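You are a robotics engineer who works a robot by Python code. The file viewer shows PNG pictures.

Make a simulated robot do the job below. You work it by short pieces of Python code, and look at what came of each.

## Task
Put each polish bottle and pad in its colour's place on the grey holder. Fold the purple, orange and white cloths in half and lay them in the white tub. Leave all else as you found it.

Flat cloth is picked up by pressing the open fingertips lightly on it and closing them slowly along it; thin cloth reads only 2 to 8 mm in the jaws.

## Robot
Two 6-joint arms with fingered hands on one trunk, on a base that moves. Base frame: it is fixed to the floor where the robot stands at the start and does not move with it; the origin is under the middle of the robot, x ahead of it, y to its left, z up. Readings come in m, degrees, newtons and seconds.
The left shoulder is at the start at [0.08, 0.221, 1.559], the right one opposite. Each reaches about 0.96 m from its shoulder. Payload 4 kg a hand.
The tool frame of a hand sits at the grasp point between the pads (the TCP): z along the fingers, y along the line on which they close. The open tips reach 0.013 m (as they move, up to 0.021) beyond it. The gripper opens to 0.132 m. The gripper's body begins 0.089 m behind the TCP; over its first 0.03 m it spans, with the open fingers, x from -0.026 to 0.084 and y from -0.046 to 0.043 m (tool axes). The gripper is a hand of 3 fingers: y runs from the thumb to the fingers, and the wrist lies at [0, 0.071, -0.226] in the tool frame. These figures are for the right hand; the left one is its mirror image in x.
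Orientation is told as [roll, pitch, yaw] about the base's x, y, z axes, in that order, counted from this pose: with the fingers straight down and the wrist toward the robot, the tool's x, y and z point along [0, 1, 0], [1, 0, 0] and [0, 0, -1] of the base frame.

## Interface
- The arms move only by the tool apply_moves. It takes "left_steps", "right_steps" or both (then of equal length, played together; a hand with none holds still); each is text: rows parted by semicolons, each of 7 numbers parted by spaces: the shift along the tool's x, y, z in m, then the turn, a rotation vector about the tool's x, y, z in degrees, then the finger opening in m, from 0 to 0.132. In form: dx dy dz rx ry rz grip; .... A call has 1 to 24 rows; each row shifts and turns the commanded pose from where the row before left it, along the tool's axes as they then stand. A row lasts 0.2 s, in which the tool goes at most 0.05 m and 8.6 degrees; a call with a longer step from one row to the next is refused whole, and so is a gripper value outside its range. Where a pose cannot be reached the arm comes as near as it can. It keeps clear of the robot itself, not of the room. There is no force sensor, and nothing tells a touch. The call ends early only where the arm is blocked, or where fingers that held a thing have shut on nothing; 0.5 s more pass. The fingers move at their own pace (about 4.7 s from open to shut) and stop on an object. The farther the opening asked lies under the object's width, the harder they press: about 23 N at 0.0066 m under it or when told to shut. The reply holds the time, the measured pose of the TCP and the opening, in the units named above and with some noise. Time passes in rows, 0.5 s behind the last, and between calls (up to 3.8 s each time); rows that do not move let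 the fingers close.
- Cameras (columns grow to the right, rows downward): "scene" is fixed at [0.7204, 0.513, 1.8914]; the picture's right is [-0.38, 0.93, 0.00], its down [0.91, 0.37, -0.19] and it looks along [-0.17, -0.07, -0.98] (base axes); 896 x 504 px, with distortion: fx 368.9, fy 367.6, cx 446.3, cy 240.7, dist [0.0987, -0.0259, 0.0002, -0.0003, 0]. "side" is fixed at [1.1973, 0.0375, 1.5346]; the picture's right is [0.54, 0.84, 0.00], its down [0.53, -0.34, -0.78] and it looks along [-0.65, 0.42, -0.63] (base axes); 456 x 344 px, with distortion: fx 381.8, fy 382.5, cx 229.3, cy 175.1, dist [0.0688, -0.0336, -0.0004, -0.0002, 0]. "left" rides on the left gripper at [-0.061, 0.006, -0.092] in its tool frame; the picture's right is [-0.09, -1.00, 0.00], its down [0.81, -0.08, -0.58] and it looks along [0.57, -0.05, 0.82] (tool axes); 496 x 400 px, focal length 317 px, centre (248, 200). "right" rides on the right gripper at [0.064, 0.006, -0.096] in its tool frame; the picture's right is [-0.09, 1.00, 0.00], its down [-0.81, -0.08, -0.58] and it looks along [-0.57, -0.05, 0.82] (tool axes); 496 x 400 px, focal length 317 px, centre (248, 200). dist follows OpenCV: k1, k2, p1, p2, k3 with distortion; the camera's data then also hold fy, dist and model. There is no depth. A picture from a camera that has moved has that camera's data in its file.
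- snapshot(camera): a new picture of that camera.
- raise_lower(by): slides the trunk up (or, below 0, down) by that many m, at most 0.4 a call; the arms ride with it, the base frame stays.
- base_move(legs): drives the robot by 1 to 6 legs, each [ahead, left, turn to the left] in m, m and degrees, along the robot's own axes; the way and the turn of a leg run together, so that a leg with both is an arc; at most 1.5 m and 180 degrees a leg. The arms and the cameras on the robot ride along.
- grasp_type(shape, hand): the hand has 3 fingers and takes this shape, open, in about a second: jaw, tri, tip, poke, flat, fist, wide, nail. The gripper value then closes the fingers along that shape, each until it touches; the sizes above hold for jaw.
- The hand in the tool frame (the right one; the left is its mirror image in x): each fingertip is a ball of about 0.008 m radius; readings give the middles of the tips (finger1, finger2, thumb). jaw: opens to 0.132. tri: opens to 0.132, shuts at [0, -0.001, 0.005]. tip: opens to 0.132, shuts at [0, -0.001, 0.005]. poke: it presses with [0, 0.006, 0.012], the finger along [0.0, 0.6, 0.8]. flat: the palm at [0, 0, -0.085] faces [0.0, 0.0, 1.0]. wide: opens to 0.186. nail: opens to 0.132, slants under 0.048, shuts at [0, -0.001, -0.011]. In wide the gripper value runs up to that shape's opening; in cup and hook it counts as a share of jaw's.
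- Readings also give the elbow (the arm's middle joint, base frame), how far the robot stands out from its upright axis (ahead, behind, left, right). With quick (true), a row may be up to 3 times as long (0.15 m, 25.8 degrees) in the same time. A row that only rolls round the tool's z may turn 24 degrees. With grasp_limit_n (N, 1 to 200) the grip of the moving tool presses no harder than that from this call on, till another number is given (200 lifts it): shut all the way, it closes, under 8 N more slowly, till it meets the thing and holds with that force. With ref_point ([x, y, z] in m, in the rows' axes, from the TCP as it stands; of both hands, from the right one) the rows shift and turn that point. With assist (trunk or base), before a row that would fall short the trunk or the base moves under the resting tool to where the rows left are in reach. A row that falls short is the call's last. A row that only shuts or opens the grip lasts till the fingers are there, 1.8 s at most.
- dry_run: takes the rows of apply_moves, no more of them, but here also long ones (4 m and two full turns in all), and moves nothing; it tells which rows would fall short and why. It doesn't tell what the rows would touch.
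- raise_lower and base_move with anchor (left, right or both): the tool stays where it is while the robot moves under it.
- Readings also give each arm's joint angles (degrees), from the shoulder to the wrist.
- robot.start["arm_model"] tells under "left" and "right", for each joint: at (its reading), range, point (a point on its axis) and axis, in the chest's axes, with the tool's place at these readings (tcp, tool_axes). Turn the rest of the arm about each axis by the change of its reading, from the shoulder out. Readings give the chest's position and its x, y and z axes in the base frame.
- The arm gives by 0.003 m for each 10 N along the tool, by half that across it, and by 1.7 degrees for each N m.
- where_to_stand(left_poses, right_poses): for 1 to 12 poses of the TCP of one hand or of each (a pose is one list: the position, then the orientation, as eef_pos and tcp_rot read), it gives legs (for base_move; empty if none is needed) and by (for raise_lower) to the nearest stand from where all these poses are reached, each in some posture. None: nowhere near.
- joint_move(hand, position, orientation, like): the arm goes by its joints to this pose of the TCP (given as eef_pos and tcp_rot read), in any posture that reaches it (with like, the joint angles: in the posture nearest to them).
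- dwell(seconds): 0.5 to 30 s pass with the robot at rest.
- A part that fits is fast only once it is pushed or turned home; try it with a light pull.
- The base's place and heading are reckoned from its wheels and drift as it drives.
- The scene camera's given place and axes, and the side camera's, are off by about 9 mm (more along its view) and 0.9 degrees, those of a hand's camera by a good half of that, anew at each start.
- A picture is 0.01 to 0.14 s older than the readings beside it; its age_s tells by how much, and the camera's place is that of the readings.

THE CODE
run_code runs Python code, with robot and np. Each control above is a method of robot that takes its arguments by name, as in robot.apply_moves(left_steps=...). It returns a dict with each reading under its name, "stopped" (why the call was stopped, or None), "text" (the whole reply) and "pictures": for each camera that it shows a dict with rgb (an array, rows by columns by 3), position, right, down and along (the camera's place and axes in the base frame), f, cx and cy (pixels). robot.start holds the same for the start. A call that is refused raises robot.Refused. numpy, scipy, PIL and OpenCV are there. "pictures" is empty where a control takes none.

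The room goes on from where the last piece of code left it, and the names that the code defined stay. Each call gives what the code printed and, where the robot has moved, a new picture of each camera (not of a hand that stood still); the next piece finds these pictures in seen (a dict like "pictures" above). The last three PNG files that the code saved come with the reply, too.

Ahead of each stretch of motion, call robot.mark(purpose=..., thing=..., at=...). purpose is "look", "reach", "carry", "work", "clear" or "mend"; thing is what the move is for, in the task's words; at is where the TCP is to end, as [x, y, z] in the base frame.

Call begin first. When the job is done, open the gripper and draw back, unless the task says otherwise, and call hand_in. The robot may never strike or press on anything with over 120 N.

Request:
begin()

```text
The code runs in /workdir/runs/start0.
clock: 0.0
left_eef_pos: [0.7284, 0.2215, 1.0278]
left_tcp_rot: [0.0, -28.6, 0.0]
left_grip_width: 0.1318
left_shape: jaw
left_fingertips: [[-0.0112, 0.074, 0.0053], [0.0115, 0.0736, 0.0045], [-0.0006, -0.0742, 0.0038]]
left_joint angles: [0.0, 36.7, 0.0, 56.7, 0.0, -104.5, 0.0]
left_elbow: [0.334, 0.221, 1.281]
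right_eef_pos: [0.578, 0.0253, 0.9856]
right_tcp_rot: [-0.1, 0.1, -0.1]
right_grip_width: 0.1318
right_shape: jaw
right_fingertips: [[0.0123, 0.0733, 0.0049], [-0.0124, 0.0743, 0.0051], [-0.0001, -0.0751, 0.0046]]
right_joint angles: [-23.5, 43.8, 0.0, 35.6, 16.5, -115.8, 25.9]
right_elbow: [0.343, -0.106, 1.314]
trunk travel left (down, up): [-0.811, 0.029]
robot x, y, heading: [-0.003, -0.0006, 0.0]
stands out: [0.81, 0.29, 0.29, 0.31]
chest position: [0.0056, 0.0011, 1.5586]
chest axes: [[1.0, 0.0, -0.0036], [0.0, 1.0, -0.0007], [0.0036, 0.0007, 1.0]]
at 0 s; pictures: scene, right, left, side
```

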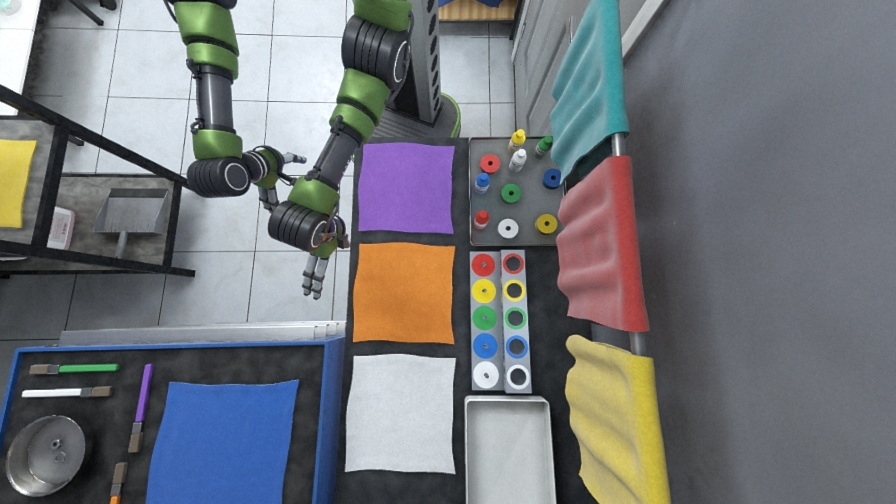

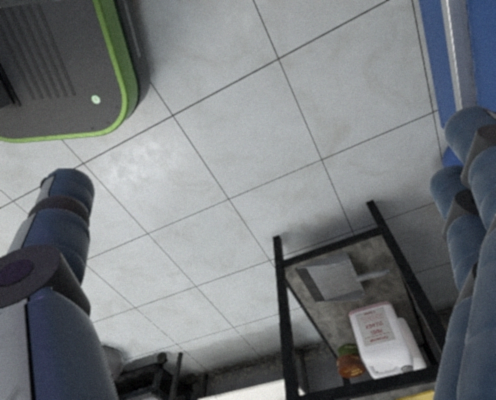

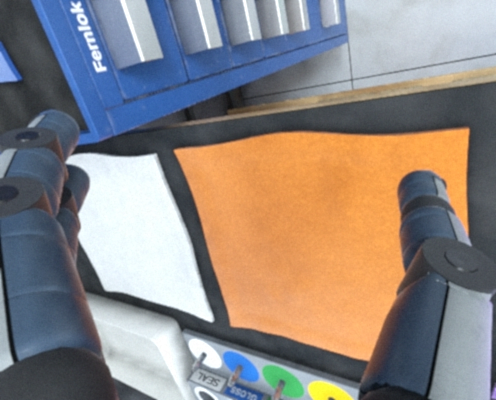

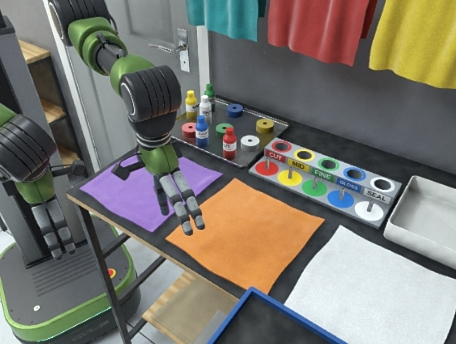

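```python
from PIL import Image
import cv2, json
print(robot.start.keys())
for k,v in robot.start.items():
    if k not in('pictures',): print(k, v)
for c,p in robot.start['pictures'].items():
    print(c,{k:(v if k!='rgb' else v.shape) for k,v in p.items()})
P0=robot.start['pictures']
def crop(p,box,s,name):
    im=Image.fromarray(p['rgb'] if isinstance(p,dict) else p).crop(box)
    im=im.resize((int(im.width*s),int(im.height*s)),Image.BICUBIC); im.save(name)
crop(P0['scene'],(440,110,600,270),6,'a.png')
crop(P0['scene'],(440,240,600,420),5.5,'b.png')
crop(P0['side'],(150,70,456,260),4,'c.png')
```

```text
dict_keys(['stopped', 'text', 'clock', 'left_eef_pos', 'left_tcp_rot', 'left_grip_width', 'left_shape', 'left_fingertips', 'left_joint angles', 'left_elbow', 'right_eef_pos', 'right_tcp_rot', 'right_grip_width', 'right_shape', 'right_fingertips', 'right_joint angles', 'right_elbow', 'trunk travel left (down, up)', 'robot x, y, heading', 'stands out', 'chest position', 'chest axes', 'pictures', 'arm_model'])
stopped None
text clock: 0.0
left_eef_pos: [0.7284, 0.2215, 1.0278]
left_tcp_rot: [0.0, -28.6, 0.0]
left_grip_width: 0.1318
left_shape: jaw
left_fingertips: [[-0.0112, 0.074, 0.0053], [0.0115, 0.0736, 0.0045], [-0.0006, -0.0742, 0.0038]]
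left_joint angles: [0.0, 36.7, 0.0, 56.7, 0.0, -104.5, 0.0]
left_elbow: [0.334, 0.221, 1.281]
right_eef_pos: [0.578, 0.0253, 0.9856]
right_tcp_rot: [-0.1, 0.1, -0.1]
right_grip_width: 0.1318
right_shape: jaw
right_fingertips: [[0.0123, 0.0733, 0.0049], [-0.0124, 0.0743, 0.0051], [-0.0001, -0.0751, 0.0046]]
right_joint angles: [-23.5, 43.8, 0.0, 35.6, 16.5, -115.8, 25.9]
right_elbow: [0.343, -0.106, 1.314]
trunk travel left (down, up): [-0.811, 0.029]
robot x, y, heading: [-0.003, -0.0006, 0.0]
stands out: [0.81, 0.29, 0.29, 0.31]
chest position: [0.0056, 0.0011, 1.5586]
chest axes: [[1.0, 0.0, -0.0036], [0.0, 1.0, -0.0007], [0.0036, 0.0007, 1.0]]
clock 0.0
left_eef_pos [0.7284, 0.2215, 1.0278]
left_tcp_rot [0.0, -28.6, 0.0]
left_grip_width 0.1318
left_shape jaw
left_fingertips [[-0.0112, 0.074, 0.0053], [0.0115, 0.0736, 0.0045], [-0.0006, -0.0742, 0.0038]]
left_joint angles [0.0, 36.7, 0.0, 56.7, 0.0, -104.5, 0.0]
left_elbow [0.334, 0.221, 1.281]
right_eef_pos [0.578, 0.0253, 0.9856]
right_tcp_rot [-0.1, 0.1, -0.1]
right_grip_width 0.1318
right_shape jaw
right_fingertips [[0.0123, 0.0733, 0.0049], [-0.0124, 0.0743, 0.0051], [-0.0001, -0.0751, 0.0046]]
right_joint angles [-23.5, 43.8, 0.0, 35.6, 16.5, -115.8, 25.9]
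right_elbow [0.343, -0.106, 1.314]
trunk travel left (down, up) [-0.811, 0.029]
robot x, y, heading [-0.003, -0.0006, 0.0]
stands out [0.81, 0.29, 0.29, 0.31]
chest position [0.0056, 0.0011, 1.5586]
chest axes [[1.0, 0.0, -0.0036], [0.0, 1.0, -0.0007], [0.0036, 0.0007, 1.0]]
arm_model {'left': {'at': [-0.01, 36.66, 0.0, 56.67, -0.01, -104.53, 0.04], 'range': [[-107.0, 107.0], [-66.0, 124.0], [0.0, 0.0], [2.0, 147.0], [-164.0, 164.0], [-115.0, 115.0], [-172.0, 172.0]], 'point': [[0.074, 0.2196, 0.1042], [0.0744, 0.2197, 0.0006], [0.1419, 0.2198, -0.0894], [0.3297, 0.2199, -0.2767], [0.4413, 0.2199, -0.3078], [0.6734, 0.2198, -0.2935], [0.6601, 0.2199, -0.3622]], 'axis': [[-0.0036, -0.0007, 1.0], [-0.0002, -1.0, -0.0007], [0.0, 0.0, 0.0], [-0.0002, -1.0, -0.0007], [-0.9981, 0.0002, -0.0616], [-0.0002, -1.0, -0.0008], [0.1907, -0.0009, 0.9816]], 'slides': [False, False, False, False, False, False, False], 'tcp': [0.721, 0.22, -0.5251], 'tool_axes': [[-0.0005, 1.0, 0.001], [0.8746, 0.0, 0.4849], [0.4849, 0.0011, -0.8746]]}, 'right': {'at': [-23.51, 43.76, 0.0, 35.58, 16.49, -115.84, 25.91], 'range': [[-107.0, 107.0], [-66.0, 124.0], [0.0, 0.0], [2.0, 147.0], [-164.0, 164.0], [-115.0, 115.0], [-172.0, 172.0]], 'point': [[0.074, -0.222, 0.1039], [0.0744, -0.222, 0.0003], [0.1461, -0.1909, -0.0807], [0.3383, -0.1074, -0.2433], [0.4306, -0.0672, -0.3005], [0.6404, 0.024, -0.3427], [0.5957, 0.024, -0.3966]], 'axis': [[0.0036, 0.0007, -1.0], [0.3989, -0.917, 0.0008], [0.0, 0.0, 0.0], [0.3989, -0.917, 0.0008], [0.9018, 0.3922, -0.1815], [0.3353, -0.9, -0.2785], [-0.6384, 0.0003, -0.7697]], 'slides': [False, False, False, False, False, False, False], 'tcp': [0.571, 0.0239, -0.5687], 'tool_axes': [[0.0011, 1.0, -0.0005], [1.0, -0.0011, 0.0057], [0.0057, -0.0005, -1.0]]}}
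scene {'position': array([0.7204, 0.513 , 1.8914]), 'right': array([-0.3788,  0.9255,  0.    ]), 'down': array([ 0.9092,  0.3722, -0.1864]), 'along': array([-0.1725, -0.0706, -0.9825]), 'f': 368.9, 'cx': 446.3, 'cy': 240.7, 'fy': 367.6, 'dist': array([ 0.0987, -0.0259,  0.0002, -0.0003,  0.    ]), 'model': 'radial', 'age_s': 0.033, 'rgb': (504, 896, 3)}
right {'position': array([0.5847, 0.0897, 1.0816]), 'right': array([ 0.9957, -0.0932, -0.0022]), 'down': array([-0.0748, -0.8129,  0.5774]), 'along': array([-0.0555, -0.5748, -0.8164]), 'f': 316.6, 'cx': 248.0, 'cy': 200.0, 'age_s': 0.04, 'rgb': (400, 496, 3)}
left {'position': array([0.6892, 0.161 , 1.1115]), 'right': array([-0.8745, -0.0941, -0.4758]), 'down': array([-0.3423,  0.8147,  0.4681]), 'along': array([ 0.3436,  0.5722, -0.7447]), 'f': 316.6, 'cx': 248.0, 'cy': 200.0, 'age_s': 0.041, 'rgb': (400, 496, 3)}
side {'position': array([1.1973, 0.0375, 1.5346]), 'right': array([0.5411, 0.841 , 0.    ]), 'down': array([ 0.5296, -0.3407, -0.7768]), 'along': array([-0.6533,  0.4203, -0.6297]), 'f': 381.8, 'cx': 229.3, 'cy': 175.1, 'fy': 382.5, 'dist': array([ 0.0688, -0.0336, -0.0004, -0.0002,  0.    ]), 'model': 'radial', 'age_s': 0.047, 'rgb': (344, 456, 3)}
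at 0 s; pictures: a.png, b.png, c.png
```

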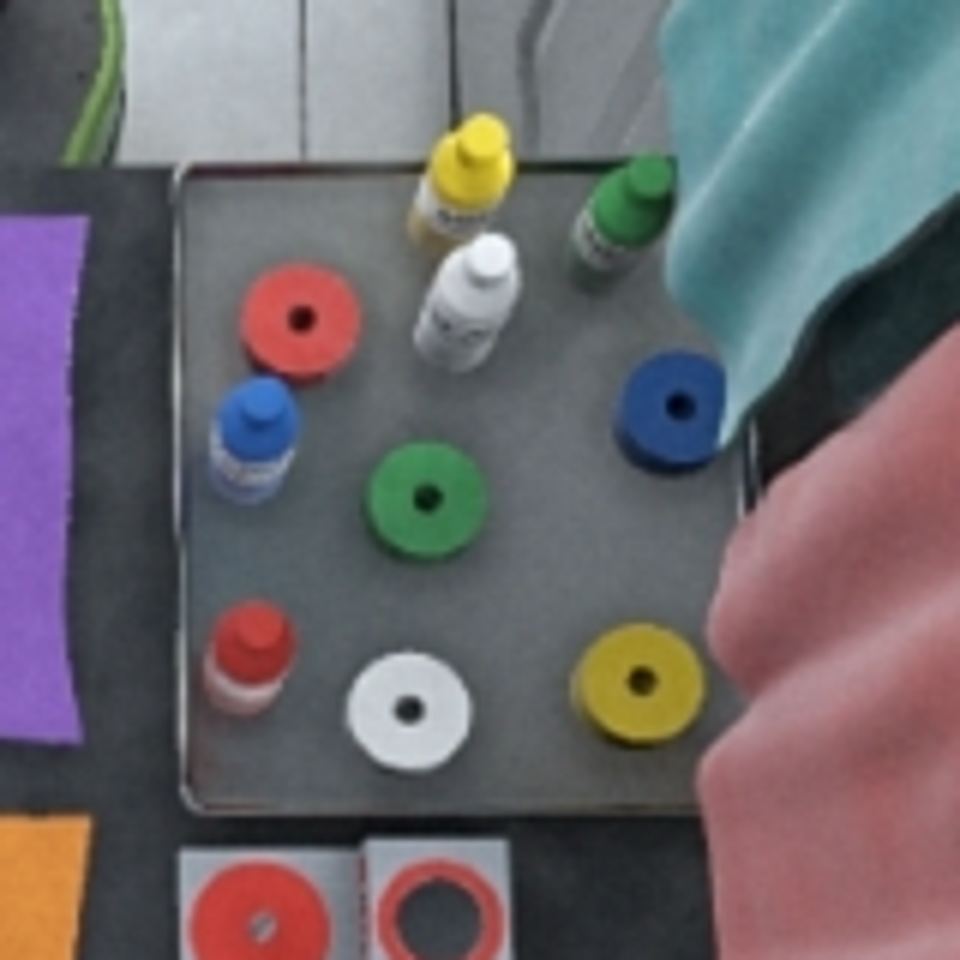

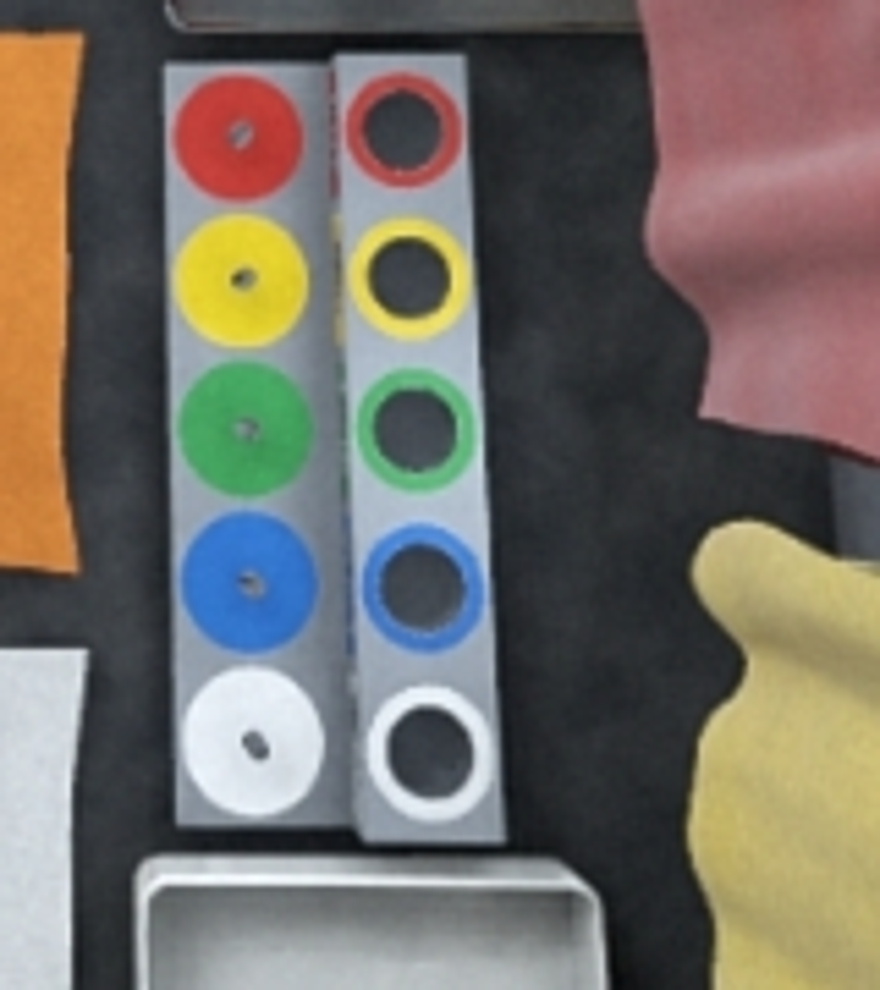

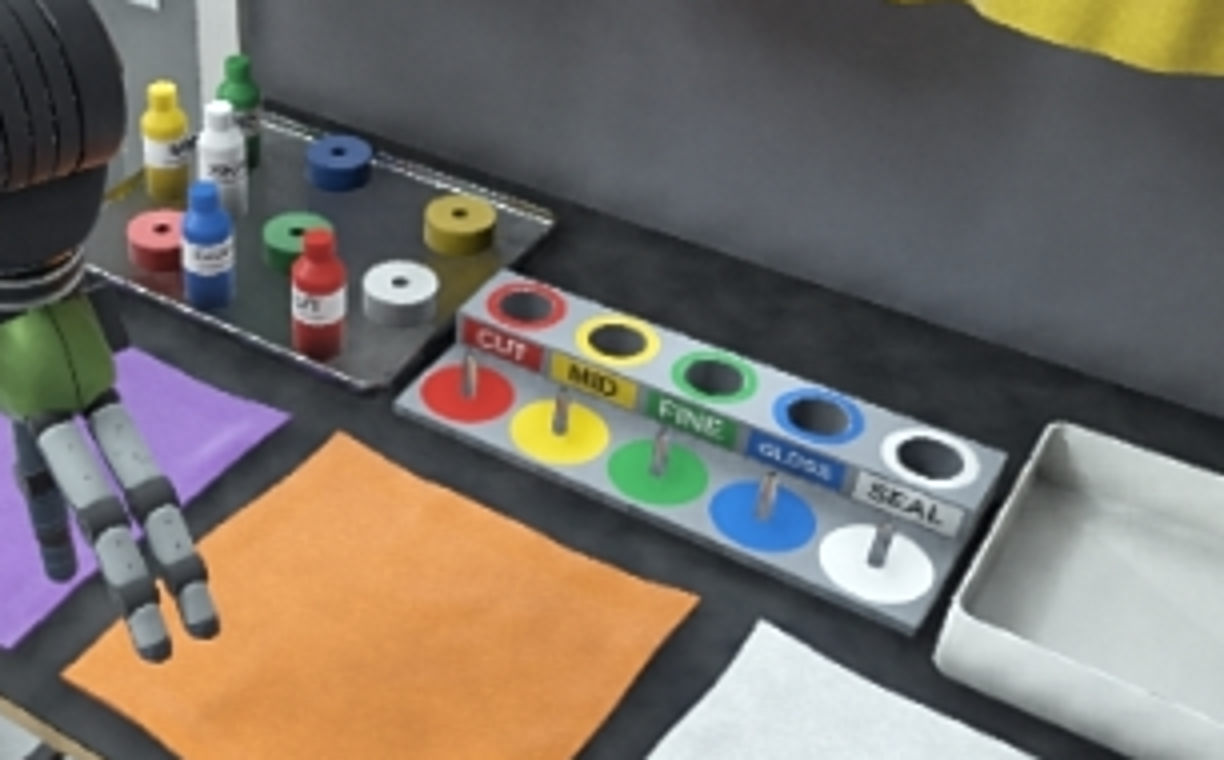

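```python
from scipy.spatial.transform import Rotation as Rot
from scipy.optimize import least_squares
np.set_printoptions(precision=4,suppress=True,linewidth=160)
def camK(p):
    return np.array([[p['f'],0,p['cx']],[0,p.get('fy',p['f']),p['cy']],[0,0,1.]]), np.array(p.get('dist',np.zeros(5)),float)
def camR(p):
    M=np.array([p['right'],p['down'],p['along']],float).T
    u,s,vt=np.linalg.svd(M); return u@vt
def ray(p,uv):
    K,D=camK(p)
    x=cv2.undistortPointsIter(np.array(uv,float).reshape(1,1,2),K,D,None,None,(3,100,1e-10)).ravel()
    d=camR(p)@np.array([x[0],x[1],1.]); return np.array(p['position'],float), d/np.linalg.norm(d)
def onz(p,uv,z):
    o,d=ray(p,uv); return o+d*(z-o[2])/d[2]
def proj(p,X):
    K,D=camK(p); X=np.array(X,float).reshape(-1,3)
    Xc=(X-np.array(p['position']))@camR(p)
    uv,_=cv2.projectPoints(Xc,np.zeros(3),np.zeros(3),K,D); return uv.reshape(-1,2)
def tri(obs):
    A=np.zeros((3,3));b=np.zeros(3);rs=[]
    for p,uv in obs:
        o,d=ray(p,uv);M=np.eye(3)-np.outer(d,d);A+=M;b+=M@o;rs.append((o,M))
    X=np.linalg.solve(A,b); return X,np.array([np.linalg.norm(M@(X-o)) for o,M in rs])
def snap(c,n=1):
    ps=[robot.snapshot(camera=c)['pictures'][c] for i in range(n)]
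    p=dict(ps[-1]); p['rgb']=np.mean([q['rgb'].astype(float) for q in ps],0).round().astype(np.uint8)
    p['position']=np.mean([q['position'] for q in ps],0)
    for k in('right','down','along'): p[k]=np.mean([q[k] for q in ps],0)
    return p
from PIL import ImageDraw
def gcrop(p,box,s,name,step=10,pts=None):
    x0,y0,x1,y1=box
    im=Image.fromarray(p['rgb'] if isinstance(p,dict) else p).crop(box)
    im=im.resize((int(im.width*s),int(im.height*s)),Image.BICUBIC); d=ImageDraw.Draw(im)
    if step:
      for x in range((x0//step+1)*step,x1,step):
        X=(x-x0+.5)*s; d.line([(X,0),(X,8)],fill=(255,255,0)); d.text((X+2,8),str(x),fill=(255,255,0))
      for y in range((y0//step+1)*step,y1,step):
        Y=(y-y0+.5)*s; d.line([(0,Y),(8,Y)],fill=(255,255,0)); d.text((10,Y-5),str(y),fill=(255,255,0))
    if pts is not None:
        for u,v in np.array(pts).reshape(-1,2):
            X=(u-x0+.5)*s;Y=(v-y0+.5)*s; d.ellipse([X-1.5,Y-1.5,X+1.5,Y+1.5],fill=(255,0,255))
    im.save(name)
S0=snap('scene',6); D0=snap('side',6); L0=snap('left',4)
Image.fromarray(S0['rgb']).resize((1792,1008),Image.BICUBIC).save('a.png')
Image.fromarray(D0['rgb']).resize((1368,1032),Image.BICUBIC).save('b.png')
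Image.fromarray(L0['rgb']).resize((1240,1000),Image.BICUBIC).save('c.png')
```

```text
at 0 s; pictures: a.png, b.png, c.png
```

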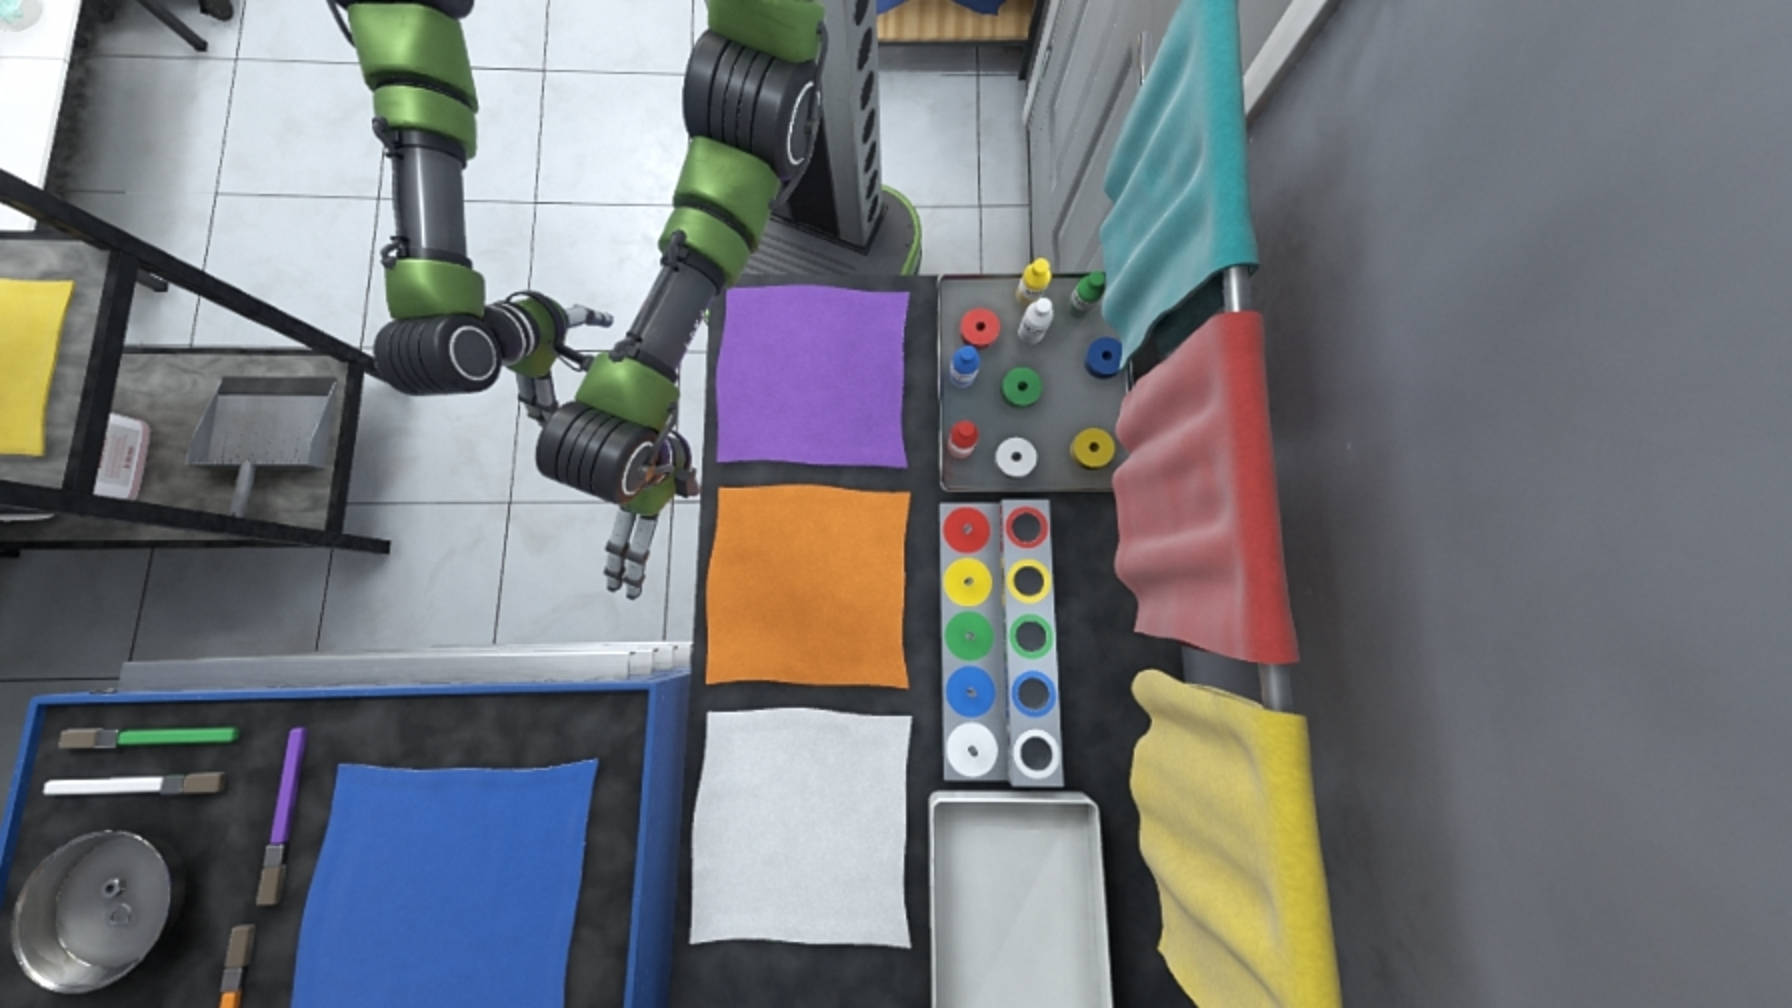

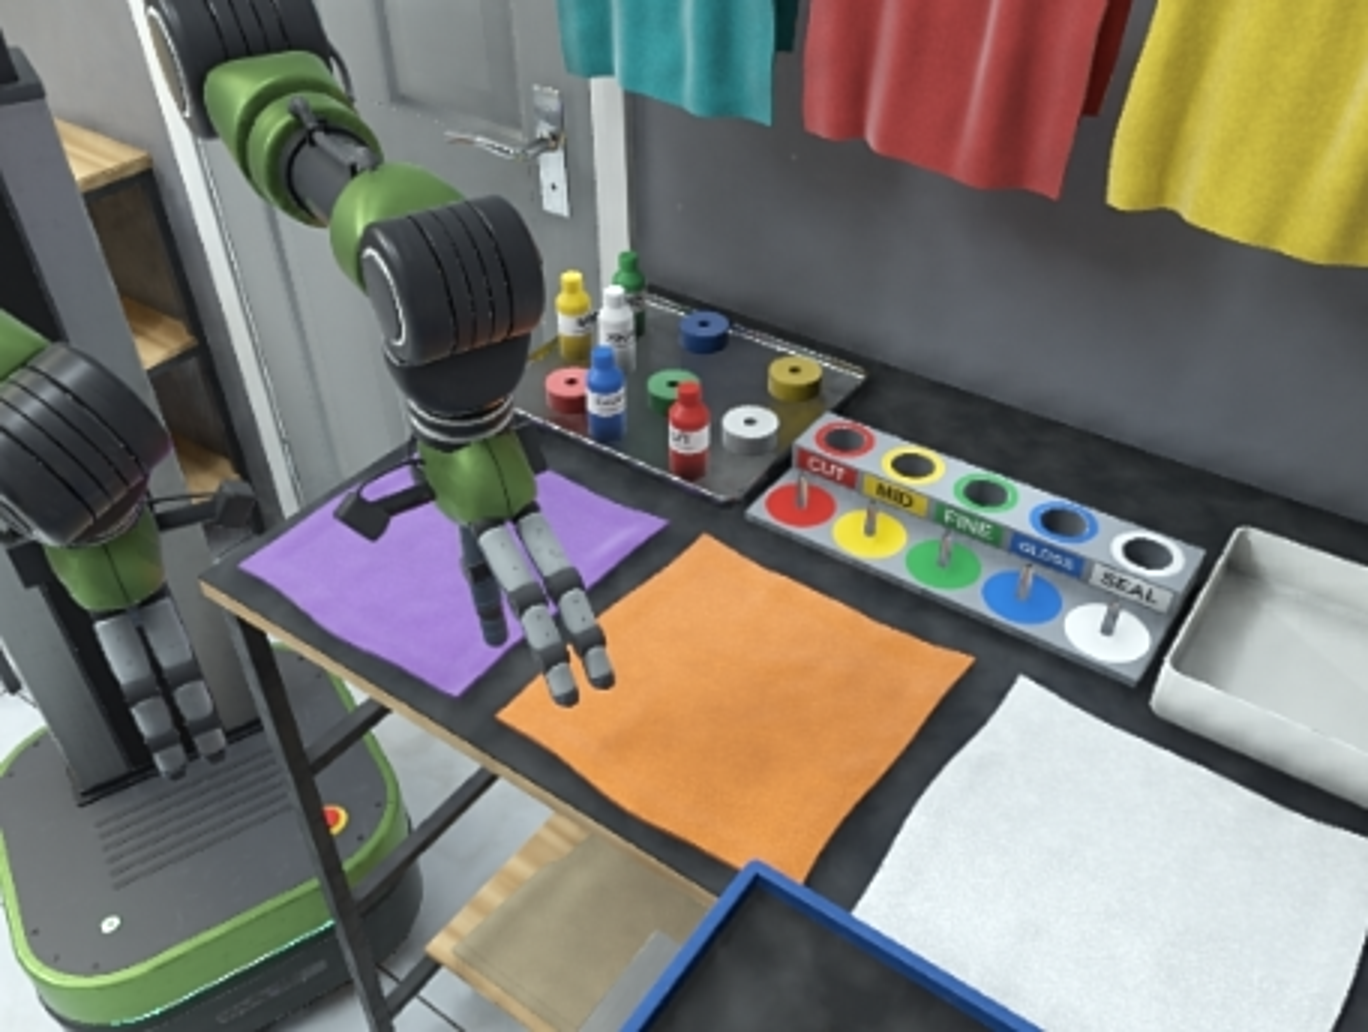

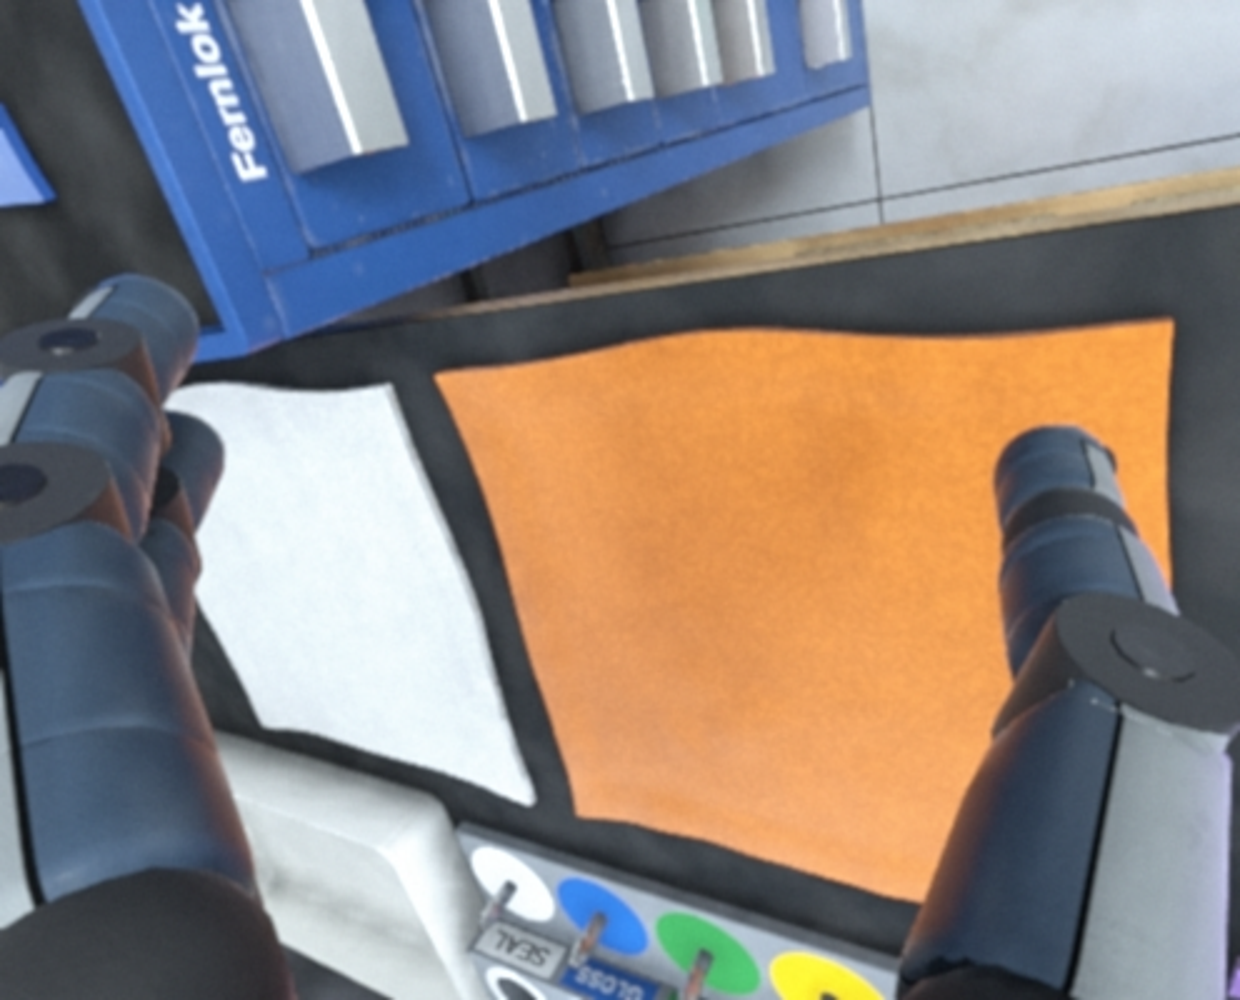

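```python
def e(X,Y,s,x0=0,y0=0): return (X/s-.5+x0,Y/s-.5+y0)
s=lambda X,Y:e(X,Y,2); d=lambda X,Y:e(X,Y,3); l=lambda X,Y:e(X,Y,2.5)
F={
'or_nl':[(S0,s(719,488)),(D0,d(497,715)),(L0,l(1173,319))],
'or_fl':[(S0,s(910,492)),(D0,d(705,533))],
'or_fr':[(S0,s(909,688)),(D0,d(975,659)),(L0,l(577,817))],
'or_nr':[(S0,s(706,683)),(L0,l(435,374))],
'wh_fl':[(S0,s(912,716)),(D0,d(1021,675)),(L0,l(534,805))],
'wh_nl':[(S0,s(707,712)),(L0,l(390,383))],
'wh_fr':[(S0,s(911,947)),(L0,l(262,726))],
'pu_nl':[(S0,s(726,289)),(D0,d(238,566))],
'pu_nr':[(S0,s(716,461)),(D0,d(457,695))],
'pu_fr':[(S0,s(907,467)),(D0,d(669,521))],
'w_red':[(S0,s(1026,527)),(D0,d(845,438))],
'w_yel':[(S0,s(1029,581)),(D0,d(913,464))],
'w_grn':[(S0,s(1031,636)),(D0,d(986,493))],
'w_blu':[(S0,s(1033,693)),(D0,d(1064,521))],
'w_wht':[(S0,s(1036,754)),(D0,d(1148,553))],
'd_red':[(S0,s(966,529)),(D0,d(800,505))],
'd_yel':[(S0,s(968,582)),(D0,d(869,534))],
'd_grn':[(S0,s(969,636)),(D0,d(943,566))],
'd_blu':[(S0,s(970,692)),(D0,d(1022,599))],
'd_wht':[(S0,s(972,750)),(D0,d(1107,634))],
'p_red':[(S0,s(980,326)),(D0,d(571,382))],
'p_grn':[(S0,s(1022,386)),(D0,d(676,383))],
'p_blu':[(S0,s(1107,355)),(D0,d(704,324))],
'p_yel':[(S0,s(1094,447)),(D0,d(795,370))],
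'p_wht':[(S0,s(1016,456)),(D0,d(750,422))],
'b_red':[(S0,s(968,429)),(D0,d(689,388))],
'b_blu':[(S0,s(968,353)),(D0,d(603,351))],
'b_wht':[(S0,s(1043,305)),(D0,d(614,290))],
'b_yel':[(S0,s(1041,265)),(D0,d(571,276))],
'b_grn':[(S0,s(1097,278)),(D0,d(627,256))],
'cab':[(S0,s(654,681)),(D0,d(754,861))],
'tub_c':[(S0,s(933,803)),(D0,d(1168,664))],
'tub_c2':[(S0,s(1096,803)),(D0,d(1238,527))],
'towel_red_r':[(S0,s(1135,631)),(D0,d(1058,198))],
'towel_teal_r':[(S0,s(1123,368)),(D0,d(770,124))],
'towel_y_l':[(S0,s(1133,685)),(D0,d(1110,207))],
}
G={}
for k,o in F.items():
    G[k],r=tri(o); print(k,G[k],r)
```

```text
or_nl [0.6482 0.223  0.8981] [0.0053 0.0036 0.0082]
or_fl [0.5507 0.4684 0.8982] [0.0012 0.0012]
or_fr [0.793  0.5611 0.8858] [0.0035 0.0091 0.0118]
or_nr [0.8856 0.3135 0.8796] [0.0016 0.0016]
wh_fl [0.8234 0.5785 0.8835] [0.0027 0.0103 0.0123]
wh_nl [0.9182 0.3299 0.8731] [0.0005 0.0005]
wh_fr [1.074  0.6761 0.8709] [0.0055 0.0055]
pu_nl [0.3767 0.115  0.8992] [0.0007 0.0007]
pu_nr [0.6117 0.2074 0.901 ] [0.0016 0.0016]
pu_fr [0.5195 0.4511 0.898 ] [0.0008 0.0008]
w_red [0.5429 0.6269 0.9349] [0.0012 0.0012]
w_yel [0.6063 0.6542 0.9332] [0.0005 0.0005]
w_grn [0.6702 0.6807 0.9308] [0.0008 0.0008]
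w_blu [0.7343 0.7062 0.9319] [0.0009 0.0009]
w_wht [0.7993 0.7331 0.9309] [0.0001 0.0001]
d_red [0.5702 0.5572 0.9045] [0.0012 0.0012]
d_yel [0.6345 0.5846 0.903 ] [0.0003 0.0003]
d_grn [0.6992 0.611  0.9012] [0.0003 0.0003]
d_blu [0.764 0.637 0.901] [0. 0.]
d_wht [0.8281 0.664  0.9002] [0.0003 0.0003]
p_red [0.3003 0.4713 0.9205] [0.0014 0.0014]
p_grn [0.3614 0.5565 0.9231] [0.0025 0.0025]
p_blu [0.2759 0.6473 0.9218] [0.0016 0.0016]
p_yel [0.404  0.6747 0.9205] [0.0013 0.0013]
p_wht [0.4545 0.583  0.9188] [0.0014 0.0014]
b_red [0.4623 0.5093 0.986 ] [0.0006 0.0006]
b_blu [0.3699 0.4731 0.9897] [0.0011 0.0011]
b_wht [0.2746 0.5392 0.9919] [0.0015 0.0015]
b_yel [0.224  0.5175 0.9916] [0.0016 0.0016]
b_grn [0.2135 0.5904 0.9903] [0.0013 0.0013]
cab [0.8898 0.2772 0.9768] [0.0015 0.0015]
tub_c [0.8962 0.6355 0.9419] [0.0006 0.0006]
tub_c2 [0.8212 0.8142 0.9372] [0.0013 0.0013]
towel_red_r [0.6414 0.7265 1.1742] [0.0012 0.0012]
towel_teal_r [0.4001 0.6314 1.1771] [0.0014 0.0014]
towel_y_l [0.6864 0.7354 1.1812] [0.0023 0.0023]
at 0 s; pictures: none, as the robot has not moved
```

```python
dv=G['d_wht']-G['d_red']; TH=np.arctan2(dv[1],dv[0]); print(np.degrees(TH))
dv=G['w_wht']-G['w_red']; print(np.degrees(np.arctan2(dv[1],dv[0])))
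TH=np.radians(22.45)
U=np.array([np.cos(TH),np.sin(TH),0]);V=np.array([-np.sin(TH),np.cos(TH),0]);Z=np.array([0,0,1.])
RB=np.array([U,V,Z]).T
def B(X): return np.array(X)@RB
def W(b): return np.array(b)@RB.T
for k in G: print(k,B(G[k]))
def ortho(p,z,ur,vr,res,name=None,grid=0.1):
    us=np.arange(ur[0],ur[1],res); vs=np.arange(vr[1],vr[0],-res)
    uu,vv=np.meshgrid(us,vs); X=W(np.stack([uu,vv,np.full_like(uu,z)],-1).reshape(-1,3))
    K,D=camK(p); Xc=(X-np.array(p['position']))@camR(p)
    x=Xc[:,0]/Xc[:,2];y=Xc[:,1]/Xc[:,2];r2=x*x+y*y
    f=1+D[0]*r2+D[1]*r2*r2
    xd=x*f+2*D[2]*x*y+D[3]*(r2+2*x*x); yd=y*f+D[2]*(r2+2*y*y)+2*D[3]*x*y
    m=np.stack([K[0,0]*xd+K[0,2],K[1,1]*yd+K[1,2]],-1); m[(Xc[:,2]<=0)|(r2>2.6)]=-100
    m=m.reshape(len(vs),len(us),2).astype(np.float32)
    out=cv2.remap(p['rgb'],m[...,0],m[...,1],cv2.INTER_CUBIC)
    if name:
        im=Image.fromarray(out); dr=ImageDraw.Draw(im,'RGBA')
        for u in np.arange(np.ceil(ur[0]/grid)*grid,ur[1],grid):
            X=(u-ur[0])/res; dr.line([(X,0),(X,im.height)],fill=(255,255,0,70)); dr.text((X+2,2),'%.2f'%u,fill=(255,255,0))
        for v in np.arange(np.ceil(vr[0]/grid)*grid,vr[1],grid):
            Y=(vr[1]-v)/res; dr.line([(0,Y),(im.width,Y)],fill=(255,255,0,70)); dr.text((2,Y+2),'%.2f'%v,fill=(255,255,0))
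        im.save(name)
    return out
_=ortho(S0,0,(-1.0,1.6),(-2.0,0.8),0.0025,'a.png',0.2)
_=ortho(S0,0.895,(0.2,1.5),(-0.3,0.7),0.001,'b.png')
_=ortho(D0,0,(-1.0,1.0),(-0.7,0.8),0.002,'c.png',0.2)
```

```text
22.509711031661304
22.50721672022242
or_nl [ 0.6843 -0.0415  0.8981]
or_fl [0.6878 0.2226 0.8982]
or_fr [0.9472 0.2158 0.8858]
or_nr [ 0.9382 -0.0485  0.8796]
wh_fl [0.9819 0.2202 0.8835]
wh_nl [ 0.9746 -0.0457  0.8731]
wh_fr [1.2508 0.2147 0.8709]
pu_nl [ 0.3921 -0.0375  0.8992]
pu_nr [ 0.6446 -0.0419  0.901 ]
pu_fr [0.6524 0.2185 0.898 ]
w_red [0.7411 0.3721 0.9349]
w_yel [0.8102 0.3731 0.9332]
w_grn [0.8793 0.3732 0.9308]
w_blu [0.9484 0.3723 0.9319]
w_wht [1.0186 0.3723 0.9309]
d_red [0.7398 0.2972 0.9045]
d_yel [0.8096 0.298  0.903 ]
d_grn [0.8795 0.2977 0.9012]
d_blu [0.9494 0.297  0.901 ]
d_wht [1.0189 0.2975 0.9002]
p_red [0.4575 0.3209 0.9205]
p_grn [0.5466 0.3763 0.9231]
p_blu [0.5021 0.4929 0.9218]
p_yel [0.631  0.4693 0.9205]
p_wht [0.6427 0.3653 0.9188]
b_red [0.6218 0.2942 0.986 ]
b_blu [0.5225 0.296  0.9897]
b_wht [0.4597 0.3935 0.9919]
b_yel [0.4047 0.3927 0.9916]
b_grn [0.4228 0.4641 0.9903]
cab [ 0.9282 -0.0836  0.9768]
tub_c [1.071  0.2451 0.9419]
tub_c2 [1.0699 0.4389 0.9372]
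towel_red_r [0.8702 0.4265 1.1742]
towel_teal_r [0.6109 0.4308 1.1771]
towel_y_l [0.9152 0.4175 1.1812]
at 0 s; pictures: a.png, b.png, c.png
```

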